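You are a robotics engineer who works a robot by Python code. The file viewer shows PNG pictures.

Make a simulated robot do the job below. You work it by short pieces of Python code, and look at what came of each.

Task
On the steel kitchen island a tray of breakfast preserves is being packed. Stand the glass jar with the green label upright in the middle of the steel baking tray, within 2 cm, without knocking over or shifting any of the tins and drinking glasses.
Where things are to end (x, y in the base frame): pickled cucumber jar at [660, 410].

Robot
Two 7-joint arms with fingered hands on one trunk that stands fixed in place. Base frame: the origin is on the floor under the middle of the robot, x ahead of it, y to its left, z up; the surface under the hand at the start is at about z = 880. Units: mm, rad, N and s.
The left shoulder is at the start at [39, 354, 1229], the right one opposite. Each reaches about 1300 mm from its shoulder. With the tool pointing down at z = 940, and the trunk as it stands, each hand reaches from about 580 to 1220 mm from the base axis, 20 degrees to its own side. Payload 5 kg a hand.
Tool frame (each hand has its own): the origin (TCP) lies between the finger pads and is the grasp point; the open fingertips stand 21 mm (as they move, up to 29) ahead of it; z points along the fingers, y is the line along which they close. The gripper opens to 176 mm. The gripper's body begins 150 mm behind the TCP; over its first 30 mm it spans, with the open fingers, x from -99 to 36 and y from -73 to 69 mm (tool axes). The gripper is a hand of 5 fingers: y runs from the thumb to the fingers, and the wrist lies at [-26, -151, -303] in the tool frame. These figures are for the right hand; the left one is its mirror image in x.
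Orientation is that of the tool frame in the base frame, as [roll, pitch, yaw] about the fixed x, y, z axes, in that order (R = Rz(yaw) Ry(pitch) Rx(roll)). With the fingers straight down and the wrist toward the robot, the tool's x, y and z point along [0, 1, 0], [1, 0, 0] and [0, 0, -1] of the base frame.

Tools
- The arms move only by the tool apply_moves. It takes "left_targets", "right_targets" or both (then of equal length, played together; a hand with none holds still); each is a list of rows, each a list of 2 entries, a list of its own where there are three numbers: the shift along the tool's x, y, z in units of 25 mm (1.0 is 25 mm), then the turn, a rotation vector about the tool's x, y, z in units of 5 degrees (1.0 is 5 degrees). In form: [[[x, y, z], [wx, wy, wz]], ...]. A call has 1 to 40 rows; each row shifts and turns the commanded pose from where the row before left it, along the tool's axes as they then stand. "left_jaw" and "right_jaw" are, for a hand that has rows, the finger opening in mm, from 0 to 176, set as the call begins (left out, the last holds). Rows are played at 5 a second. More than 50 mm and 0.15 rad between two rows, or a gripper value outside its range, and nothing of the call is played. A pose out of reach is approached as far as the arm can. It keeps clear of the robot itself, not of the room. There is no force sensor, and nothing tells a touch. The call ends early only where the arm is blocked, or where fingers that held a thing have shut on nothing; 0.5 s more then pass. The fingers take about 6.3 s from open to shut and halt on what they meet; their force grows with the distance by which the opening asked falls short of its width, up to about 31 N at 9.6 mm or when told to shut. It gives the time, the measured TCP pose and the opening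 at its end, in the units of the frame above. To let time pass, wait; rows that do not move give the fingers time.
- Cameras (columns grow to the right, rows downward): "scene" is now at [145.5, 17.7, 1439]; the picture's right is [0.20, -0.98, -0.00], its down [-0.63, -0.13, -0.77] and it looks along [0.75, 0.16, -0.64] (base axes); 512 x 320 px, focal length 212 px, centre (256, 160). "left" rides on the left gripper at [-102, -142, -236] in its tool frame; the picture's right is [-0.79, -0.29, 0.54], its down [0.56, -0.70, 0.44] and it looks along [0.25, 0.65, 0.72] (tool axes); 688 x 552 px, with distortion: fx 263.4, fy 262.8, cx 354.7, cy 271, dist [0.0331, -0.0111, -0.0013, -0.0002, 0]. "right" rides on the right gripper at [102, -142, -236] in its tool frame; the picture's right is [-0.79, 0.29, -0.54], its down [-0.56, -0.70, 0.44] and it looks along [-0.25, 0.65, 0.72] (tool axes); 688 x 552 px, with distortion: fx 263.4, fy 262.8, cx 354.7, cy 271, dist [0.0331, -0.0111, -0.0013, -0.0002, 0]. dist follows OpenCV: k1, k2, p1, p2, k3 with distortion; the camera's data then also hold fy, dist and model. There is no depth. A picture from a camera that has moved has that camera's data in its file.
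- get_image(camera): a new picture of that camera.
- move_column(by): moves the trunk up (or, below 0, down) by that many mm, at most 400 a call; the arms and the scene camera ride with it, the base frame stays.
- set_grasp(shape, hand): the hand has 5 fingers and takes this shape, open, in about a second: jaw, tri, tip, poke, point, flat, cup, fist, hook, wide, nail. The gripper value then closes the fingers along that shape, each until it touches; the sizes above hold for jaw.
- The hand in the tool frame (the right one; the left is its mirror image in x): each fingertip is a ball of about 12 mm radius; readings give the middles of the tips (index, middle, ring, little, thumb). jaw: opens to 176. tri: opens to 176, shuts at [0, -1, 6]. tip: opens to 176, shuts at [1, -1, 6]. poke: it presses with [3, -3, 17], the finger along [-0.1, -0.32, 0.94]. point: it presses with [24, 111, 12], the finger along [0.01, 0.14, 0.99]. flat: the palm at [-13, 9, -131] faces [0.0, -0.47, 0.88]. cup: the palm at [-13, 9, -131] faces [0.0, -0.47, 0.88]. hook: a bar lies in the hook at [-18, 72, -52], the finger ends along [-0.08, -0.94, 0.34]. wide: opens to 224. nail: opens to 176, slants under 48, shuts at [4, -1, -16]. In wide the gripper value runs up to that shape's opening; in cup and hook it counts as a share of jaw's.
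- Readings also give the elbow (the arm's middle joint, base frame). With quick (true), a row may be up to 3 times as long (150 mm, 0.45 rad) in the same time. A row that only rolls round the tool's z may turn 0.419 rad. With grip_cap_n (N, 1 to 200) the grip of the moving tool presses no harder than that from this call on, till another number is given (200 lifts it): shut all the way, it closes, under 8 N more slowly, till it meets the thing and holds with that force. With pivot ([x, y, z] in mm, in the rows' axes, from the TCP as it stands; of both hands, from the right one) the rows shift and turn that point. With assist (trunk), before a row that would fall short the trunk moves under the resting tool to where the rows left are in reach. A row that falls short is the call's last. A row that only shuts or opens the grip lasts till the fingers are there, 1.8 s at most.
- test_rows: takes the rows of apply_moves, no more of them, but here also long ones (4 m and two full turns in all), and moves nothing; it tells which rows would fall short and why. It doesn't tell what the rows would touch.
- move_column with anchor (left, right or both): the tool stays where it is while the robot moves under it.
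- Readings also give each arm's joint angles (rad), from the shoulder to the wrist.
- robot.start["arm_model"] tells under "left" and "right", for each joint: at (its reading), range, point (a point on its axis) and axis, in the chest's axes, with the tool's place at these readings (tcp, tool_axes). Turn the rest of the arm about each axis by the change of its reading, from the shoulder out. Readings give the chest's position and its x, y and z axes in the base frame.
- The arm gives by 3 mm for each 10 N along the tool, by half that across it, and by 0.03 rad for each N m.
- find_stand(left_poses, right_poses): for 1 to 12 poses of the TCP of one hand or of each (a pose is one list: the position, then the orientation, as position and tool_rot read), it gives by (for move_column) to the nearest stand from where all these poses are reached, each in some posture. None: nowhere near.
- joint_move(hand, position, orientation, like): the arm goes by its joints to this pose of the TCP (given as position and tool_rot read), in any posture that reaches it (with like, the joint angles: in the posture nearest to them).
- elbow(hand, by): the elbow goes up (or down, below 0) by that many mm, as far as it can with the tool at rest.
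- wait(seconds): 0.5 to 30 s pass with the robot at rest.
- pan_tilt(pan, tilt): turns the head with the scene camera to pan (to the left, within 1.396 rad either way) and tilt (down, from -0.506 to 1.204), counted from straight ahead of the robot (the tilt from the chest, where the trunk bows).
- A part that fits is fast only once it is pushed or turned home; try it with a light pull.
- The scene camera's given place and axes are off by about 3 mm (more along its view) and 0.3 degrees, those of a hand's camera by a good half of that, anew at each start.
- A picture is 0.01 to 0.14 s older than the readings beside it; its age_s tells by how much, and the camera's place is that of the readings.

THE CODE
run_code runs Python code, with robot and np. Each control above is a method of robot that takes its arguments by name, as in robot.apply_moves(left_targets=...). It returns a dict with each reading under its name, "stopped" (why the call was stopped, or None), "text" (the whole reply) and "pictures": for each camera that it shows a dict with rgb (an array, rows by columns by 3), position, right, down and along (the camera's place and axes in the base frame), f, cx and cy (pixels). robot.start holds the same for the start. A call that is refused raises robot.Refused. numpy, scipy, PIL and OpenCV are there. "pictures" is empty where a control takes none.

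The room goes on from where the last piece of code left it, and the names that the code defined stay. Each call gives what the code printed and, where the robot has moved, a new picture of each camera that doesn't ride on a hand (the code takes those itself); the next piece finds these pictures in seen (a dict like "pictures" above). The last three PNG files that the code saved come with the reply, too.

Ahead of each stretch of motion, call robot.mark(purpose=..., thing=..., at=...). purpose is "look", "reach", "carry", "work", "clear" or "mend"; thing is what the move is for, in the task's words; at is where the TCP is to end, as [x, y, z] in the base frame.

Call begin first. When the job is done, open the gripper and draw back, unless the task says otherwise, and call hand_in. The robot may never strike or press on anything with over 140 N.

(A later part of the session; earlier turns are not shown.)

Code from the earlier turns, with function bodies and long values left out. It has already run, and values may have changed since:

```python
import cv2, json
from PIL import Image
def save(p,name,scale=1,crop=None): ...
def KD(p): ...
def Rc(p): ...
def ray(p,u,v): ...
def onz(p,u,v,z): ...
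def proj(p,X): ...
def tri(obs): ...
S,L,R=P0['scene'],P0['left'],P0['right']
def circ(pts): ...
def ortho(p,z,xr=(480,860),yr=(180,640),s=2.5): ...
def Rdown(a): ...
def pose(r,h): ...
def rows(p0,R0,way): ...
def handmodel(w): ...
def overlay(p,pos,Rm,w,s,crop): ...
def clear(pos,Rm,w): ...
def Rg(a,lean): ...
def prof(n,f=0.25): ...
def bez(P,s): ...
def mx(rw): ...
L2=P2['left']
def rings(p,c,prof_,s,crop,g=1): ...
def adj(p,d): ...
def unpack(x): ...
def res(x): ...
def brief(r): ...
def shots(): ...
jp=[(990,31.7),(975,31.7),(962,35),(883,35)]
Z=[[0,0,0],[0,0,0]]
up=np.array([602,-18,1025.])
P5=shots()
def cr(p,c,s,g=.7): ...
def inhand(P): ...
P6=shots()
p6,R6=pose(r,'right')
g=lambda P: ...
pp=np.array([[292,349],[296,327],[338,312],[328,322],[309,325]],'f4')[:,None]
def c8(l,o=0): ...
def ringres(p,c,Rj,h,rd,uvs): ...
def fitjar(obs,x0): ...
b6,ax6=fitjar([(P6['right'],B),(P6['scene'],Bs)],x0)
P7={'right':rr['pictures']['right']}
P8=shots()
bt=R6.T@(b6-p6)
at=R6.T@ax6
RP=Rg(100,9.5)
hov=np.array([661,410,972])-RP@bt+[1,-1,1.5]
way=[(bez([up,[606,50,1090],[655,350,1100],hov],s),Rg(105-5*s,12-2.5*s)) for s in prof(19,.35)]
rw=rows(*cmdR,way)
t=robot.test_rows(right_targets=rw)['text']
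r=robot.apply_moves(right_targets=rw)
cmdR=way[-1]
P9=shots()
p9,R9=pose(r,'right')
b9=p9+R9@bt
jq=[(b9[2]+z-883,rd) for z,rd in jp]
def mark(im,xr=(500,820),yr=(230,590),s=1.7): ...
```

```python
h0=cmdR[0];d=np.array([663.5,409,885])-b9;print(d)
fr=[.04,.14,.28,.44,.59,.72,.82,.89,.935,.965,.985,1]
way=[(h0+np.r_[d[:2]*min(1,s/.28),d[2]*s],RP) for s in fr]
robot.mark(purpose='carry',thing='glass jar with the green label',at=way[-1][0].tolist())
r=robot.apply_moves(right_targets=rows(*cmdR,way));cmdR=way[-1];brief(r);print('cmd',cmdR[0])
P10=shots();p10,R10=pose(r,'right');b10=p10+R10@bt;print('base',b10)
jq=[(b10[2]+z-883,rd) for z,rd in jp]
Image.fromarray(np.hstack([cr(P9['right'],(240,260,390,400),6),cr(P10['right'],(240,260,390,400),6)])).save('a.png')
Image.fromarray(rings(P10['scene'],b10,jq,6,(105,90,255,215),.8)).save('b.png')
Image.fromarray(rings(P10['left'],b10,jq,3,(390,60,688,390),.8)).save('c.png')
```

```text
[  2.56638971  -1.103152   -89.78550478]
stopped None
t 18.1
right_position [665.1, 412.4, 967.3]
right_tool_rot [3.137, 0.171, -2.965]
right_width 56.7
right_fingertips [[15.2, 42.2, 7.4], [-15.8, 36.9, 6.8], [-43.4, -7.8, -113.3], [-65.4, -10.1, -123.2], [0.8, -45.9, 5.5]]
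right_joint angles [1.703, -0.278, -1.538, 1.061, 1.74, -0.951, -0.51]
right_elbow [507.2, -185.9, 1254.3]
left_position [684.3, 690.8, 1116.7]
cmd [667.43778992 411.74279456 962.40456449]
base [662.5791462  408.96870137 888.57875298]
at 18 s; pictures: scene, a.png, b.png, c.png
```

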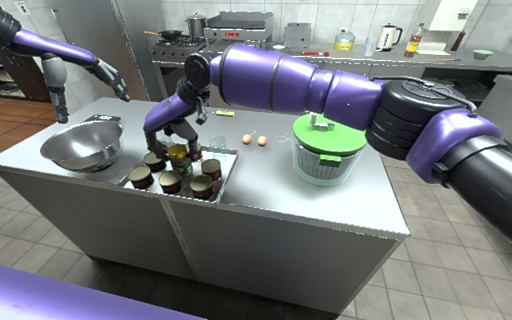

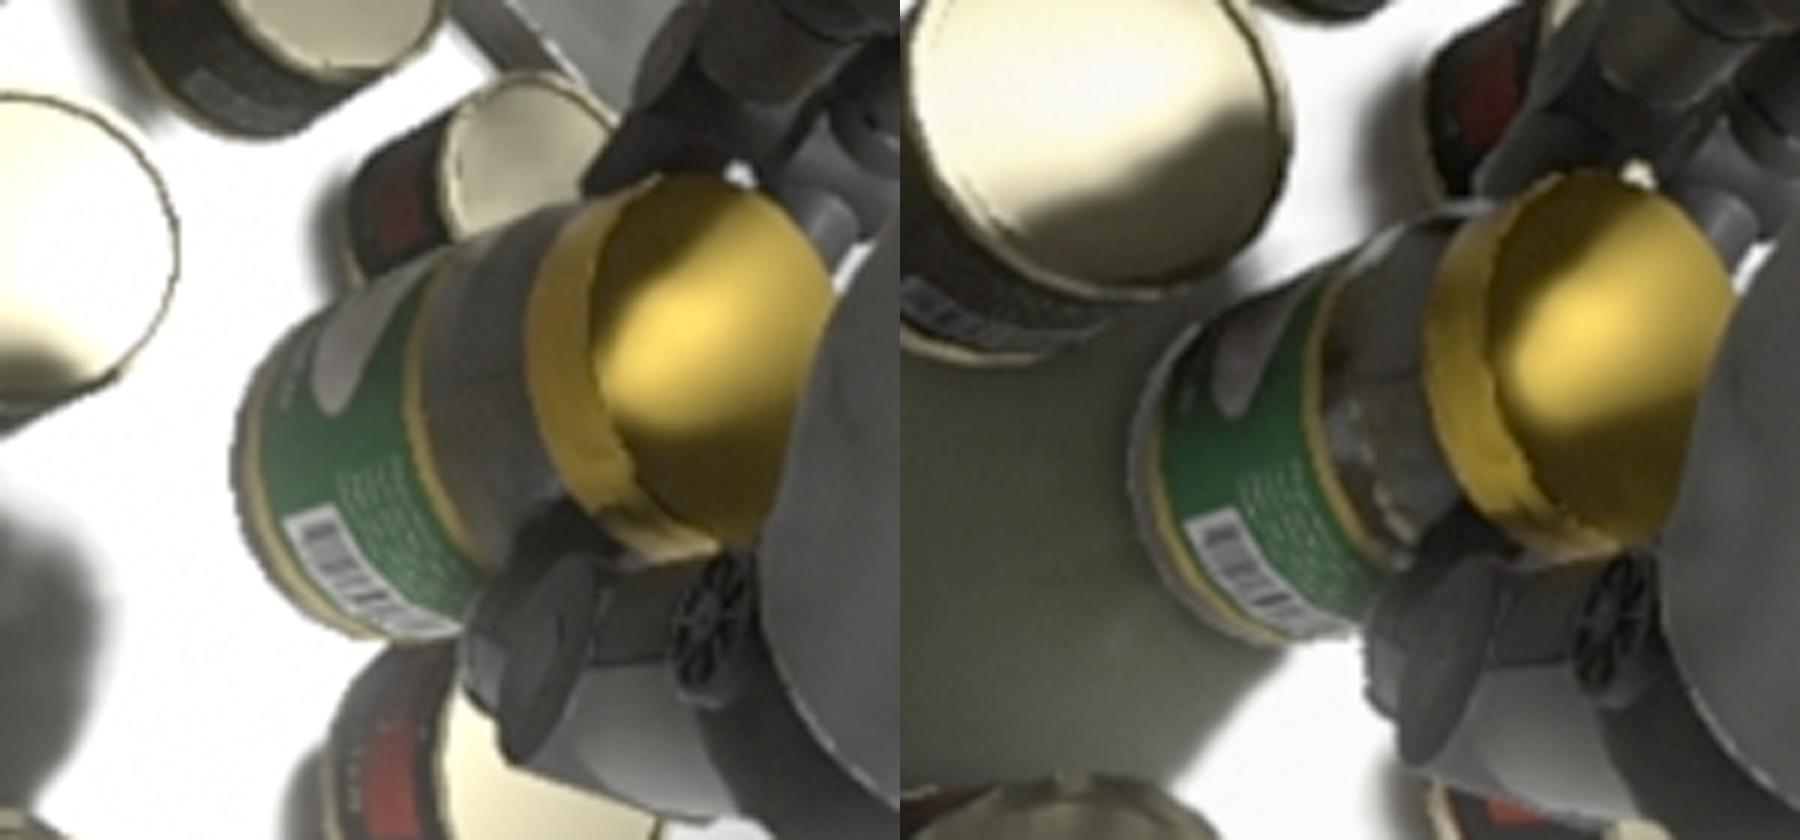

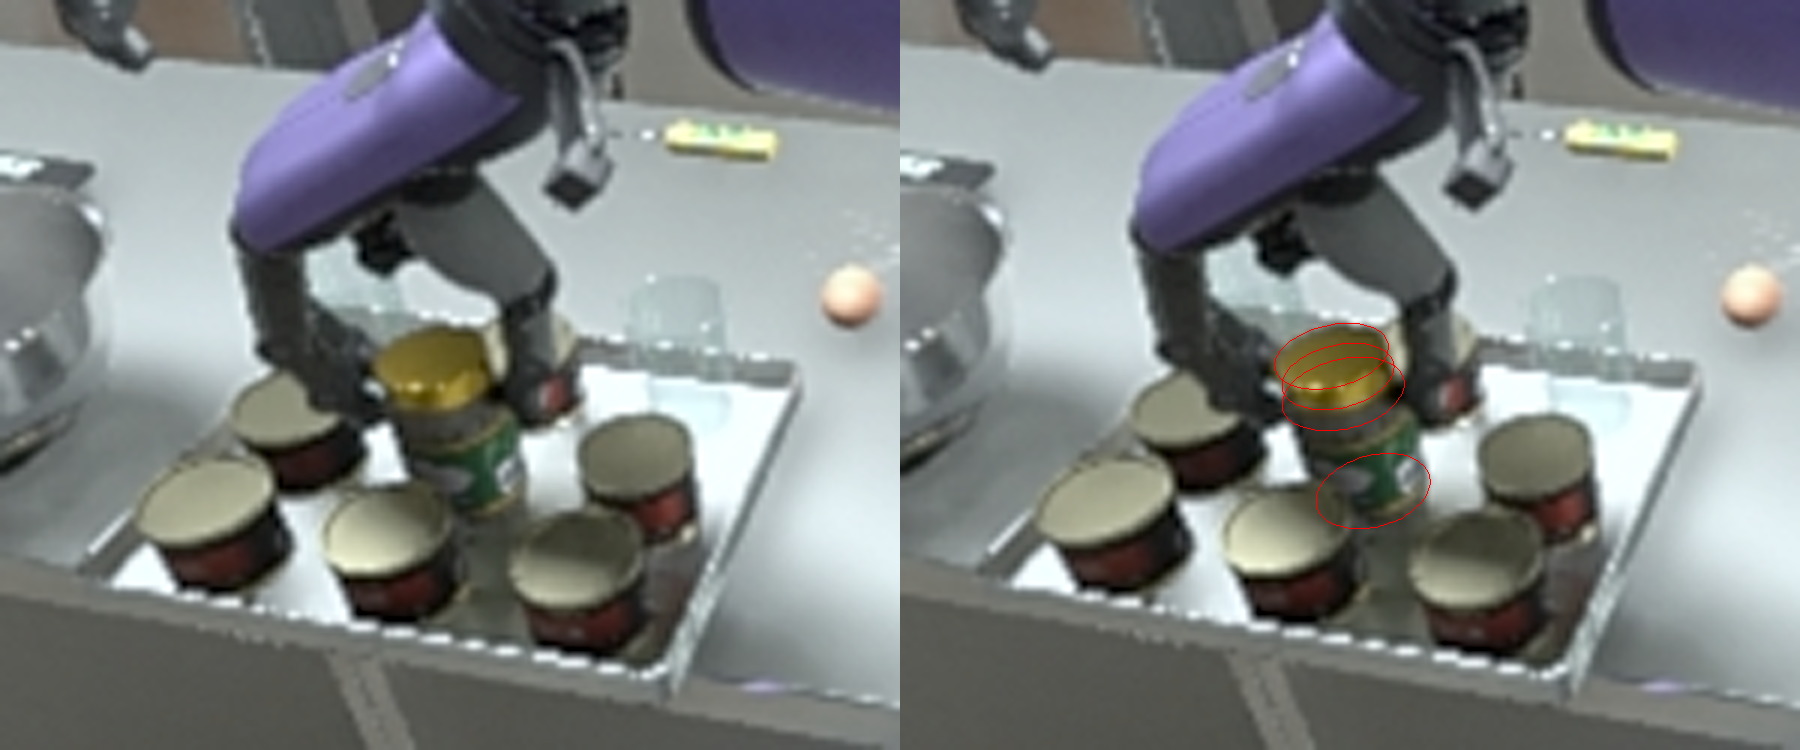

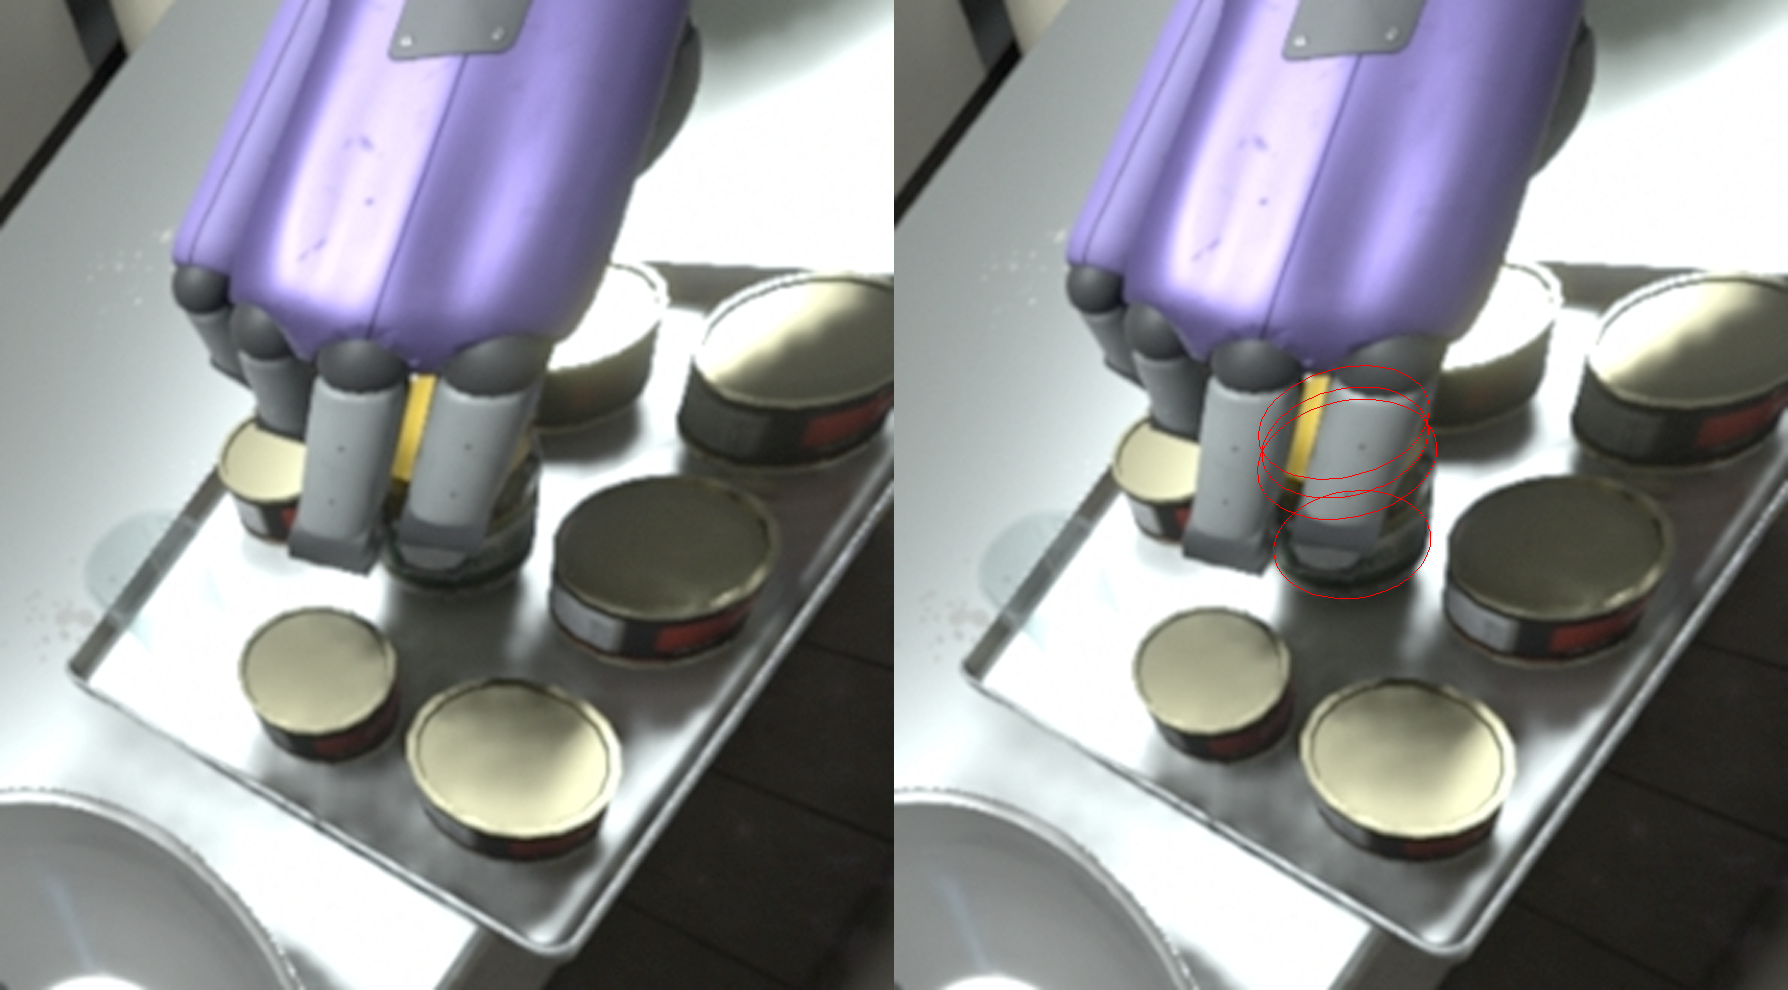

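```python
c6=lambda l:[(240+(u-900)/6,260+v/6) for u,v in l]
top=c6([(1295,150),(1258,250),(1160,300),(1060,288),(985,240),(925,165),(1250,30)]);bot=c6([(902,345),(960,366),(1035,360)])
for z in (936,939,942):
    c,rd,e=circ([onz(P10['right'],u,v,z) for u,v in top])
    print(z,c,rd,e,[(zb,np.round([np.linalg.norm(onz(P10['right'],u,v,zb)[:2]-c) for u,v in bot],1).tolist()) for zb in (882,885,888,891)])
jb=c6([(1140,400),(1127,470),(1145,555),(1200,620),(1270,646)])
for z in (882,885,888,891): print(z,circ([onz(P10['right'],u,v,z) for u,v in jb]),np.round([np.linalg.norm(onz(P10['right'],u,v,z)[:2]-b10[:2]) for u,v in jb],1))
```

```text
936 [578.5 411. ] 35.7 0.7 [(882, [34.7, 34.8, 34.1]), (885, [35.9, 35.7, 34.4]), (888, [37.1, 36.6, 34.8]), (891, [38.3, 37.6, 35.3])]
939 [578.2 409. ] 35.3 0.69 [(882, [32.9, 33.3, 33.3]), (885, [34.0, 34.2, 33.6]), (888, [35.2, 35.0, 33.9]), (891, [36.4, 36.0, 34.3])]
942 [577.9 407. ] 34.8 0.68 [(882, [31.0, 31.9, 32.7]), (885, [32.2, 32.7, 32.9]), (888, [33.3, 33.5, 33.1]), (891, [34.5, 34.4, 33.4])]
882 (array([662.8, 413.2]), np.float64(35.5), np.float64(0.09)) [34.2 32.6 31.6 31.2 32.3]
885 (array([661.7, 411.5]), np.float64(35.1), np.float64(0.09)) [35.3 34.1 33.2 32.4 32.6]
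888 (array([660.6, 409.8]), np.float64(34.7), np.float64(0.09)) [36.4 35.6 34.8 33.6 33. ]
891 (array([659.5, 408.2]), np.float64(34.4), np.float64(0.09)) [37.5 37.2 36.4 34.8 33.5]
at 18 s; pictures: none, as the robot has not moved
```

```python
end=np.array([640,310,1125.])
robot.mark(purpose='clear',thing='glass jar with the green label',at=end.tolist())
r=robot.apply_moves(right_targets=[Z],right_jaw=86);brief(r)
assert r['right_width']>80 and r['stopped'] is None
h0=cmdR[0]
path=np.array([h0+[0,0,z] for z in np.linspace(0,60,30)]+[bez([h0+[0,0,60],h0+[0,0,145],end],s) for s in np.linspace(0,1,60)[1:]])
al=np.r_[0,np.cumsum(np.linalg.norm(np.diff(path,axis=0),axis=1))]
way=[(np.array([np.interp(s*al[-1],al,path[:,k]) for k in range(3)]),RP) for s in prof(11,.4)]
r=robot.apply_moves(right_targets=rows(*cmdR,way));cmdR=way[-1];brief(r)
P11=shots()
jq=[(887.5+z-883,rd) for z,rd in jp]
Image.fromarray(np.hstack([mark(ortho(P11[c],939,(500,820),(230,590),1.7)) for c in ['scene','left','right']])).save('o1.png')
Image.fromarray(np.vstack([cr(S,(105,100,385,225),5,.9),cr(P11['scene'],(105,100,385,225),5,.9)])).save('b.png')
Image.fromarray(np.hstack([cr(L2,(390,60,688,390),3,.9),rings(P11['left'],(660,410),jq,3,(390,60,688,390),.9)[:,894:]])).save('c.png')
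```

```text
stopped None
t 19.6
right_position [667.2, 413.4, 964.3]
right_tool_rot [3.14, 0.169, -2.964]
right_width 86.5
right_fingertips [[14.8, 55.4, 7.6], [-14.5, 54.6, 7.2], [-43.8, -14.7, -99.8], [-63.6, -14.3, -112.3], [0.8, -58.3, 5.5]]
right_joint angles [1.7, -0.279, -1.539, 1.056, 1.74, -0.955, -0.511]
right_elbow [509.5, -182.1, 1254.7]
left_position [684.4, 690.8, 1116.7]
stopped None
t 22.4
right_position [637.8, 310.6, 1126.7]
right_tool_rot [3.138, 0.17, -2.965]
right_width 86.5
right_fingertips [[14.8, 55.4, 7.6], [-14.5, 54.6, 7.2], [-43.1, -12.9, -97.3], [-63.4, -14.2, -107.6], [0.0, -56.5, 5.3]]
right_joint angles [1.927, -0.058, -1.482, 1.332, 1.894, -1.035, -0.405]
right_elbow [517.3, -287.6, 1367.9]
left_position [684.5, 690.8, 1116.6]
at 22 s; pictures: scene, o1.png, b.png, c.png
```

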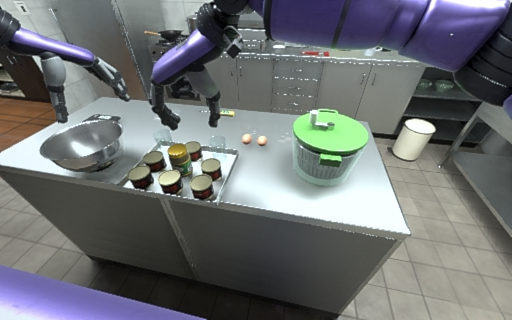

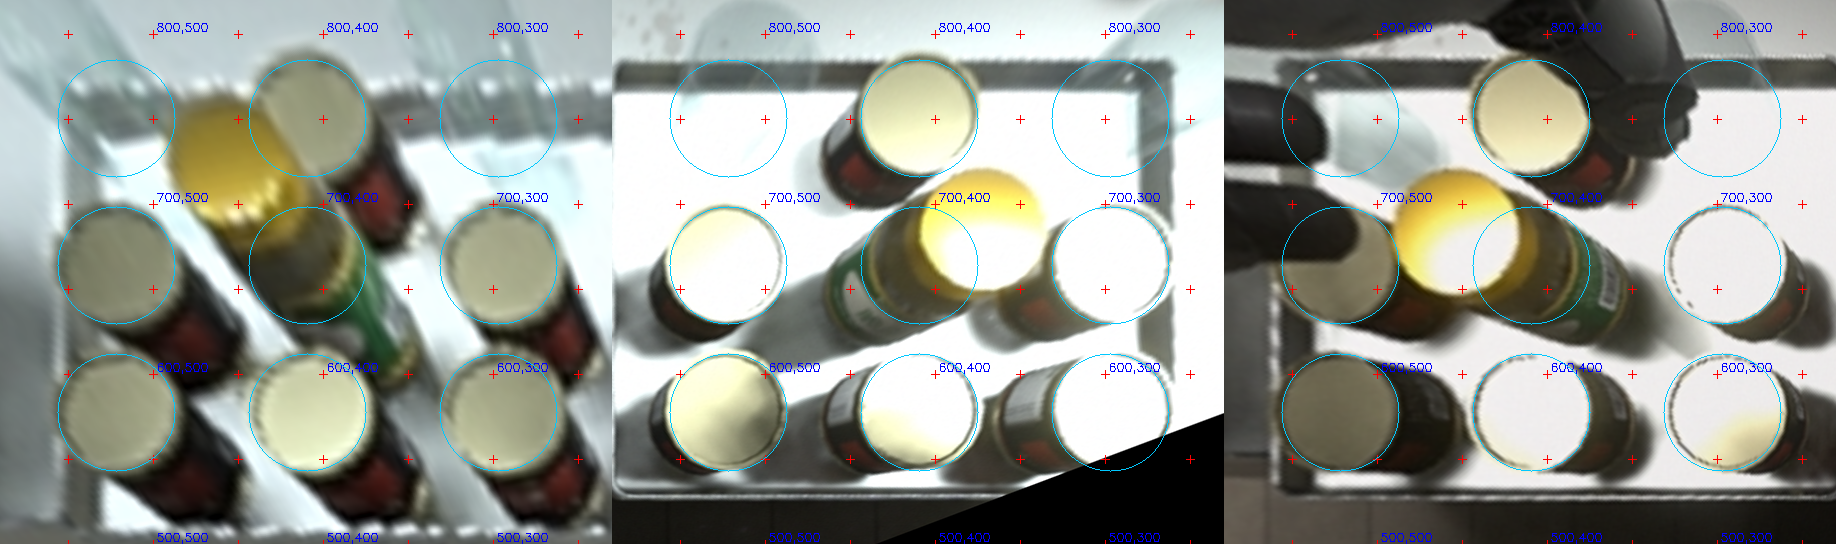

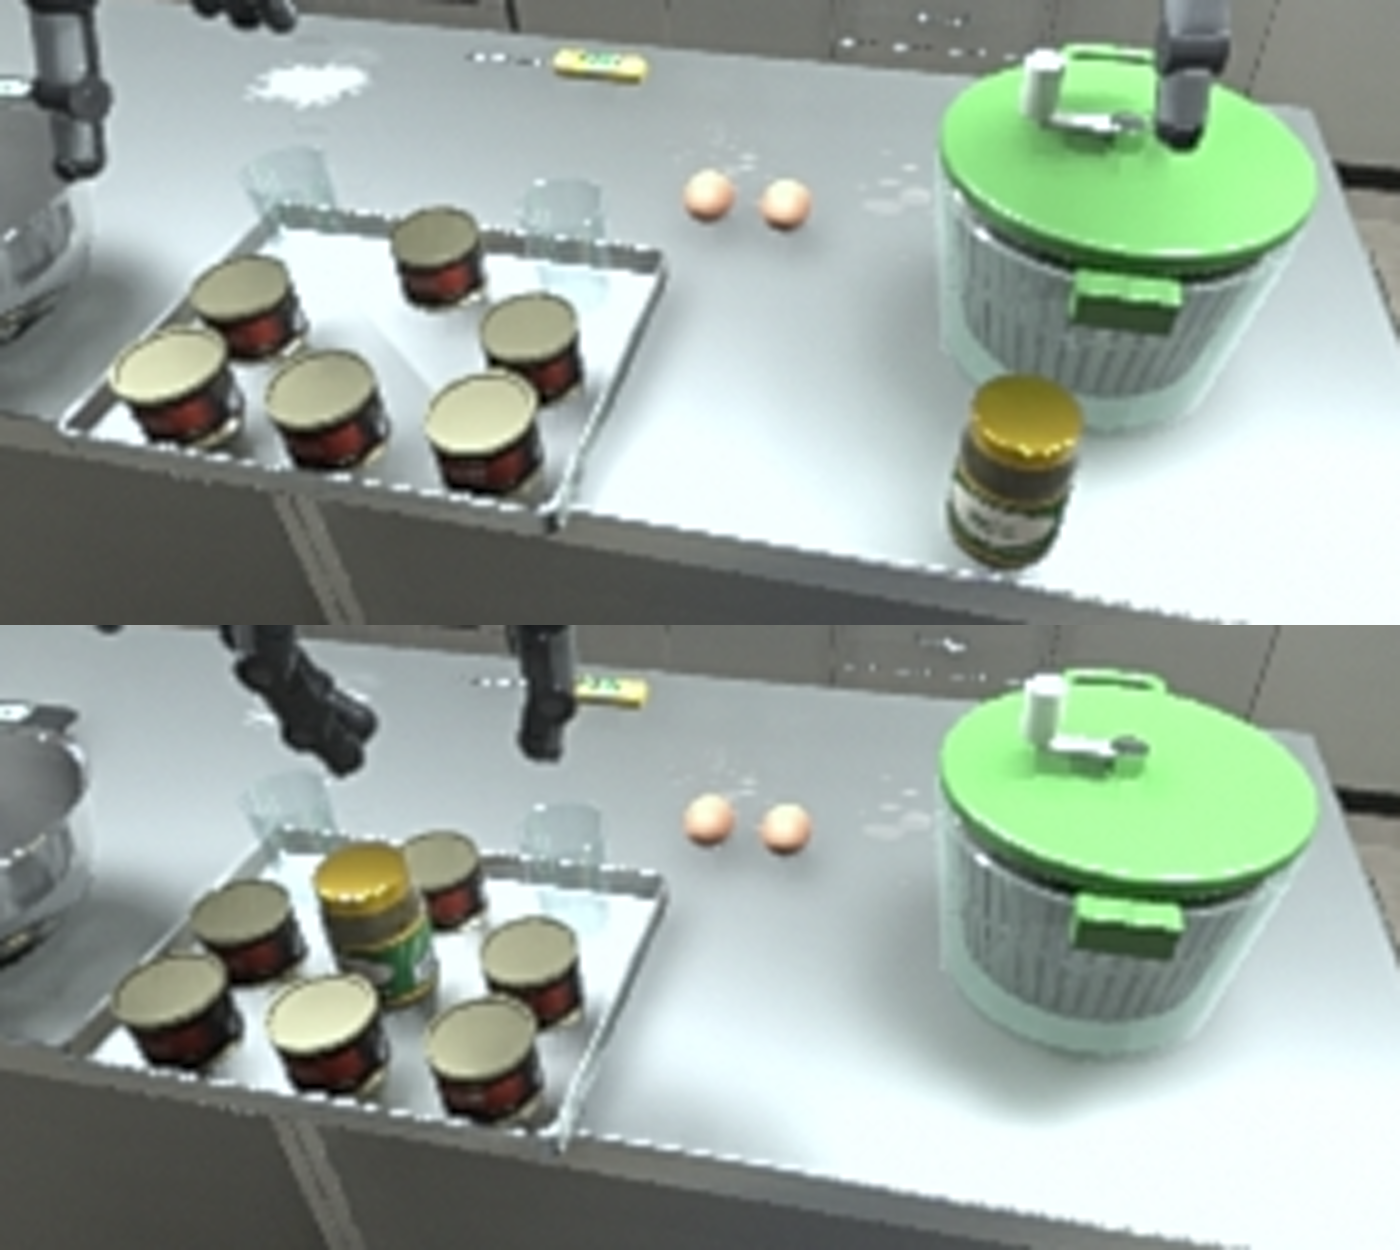

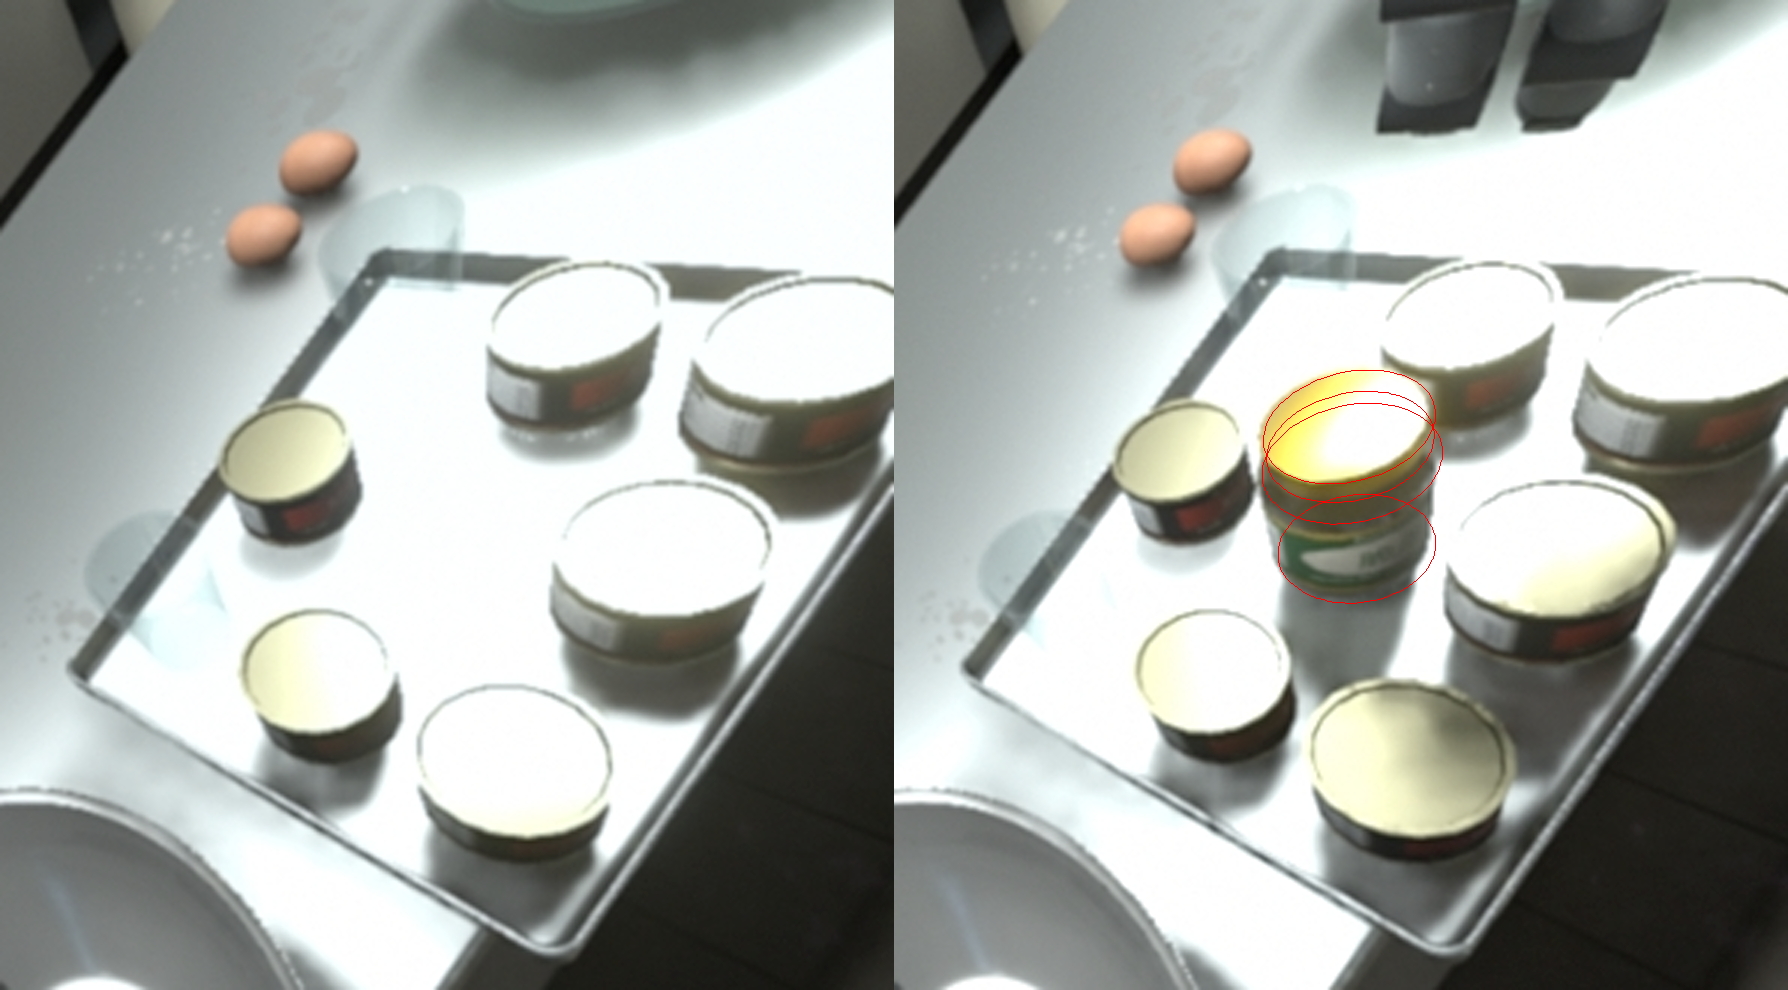

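Request:
hand_in()

```text
Handed in.
```

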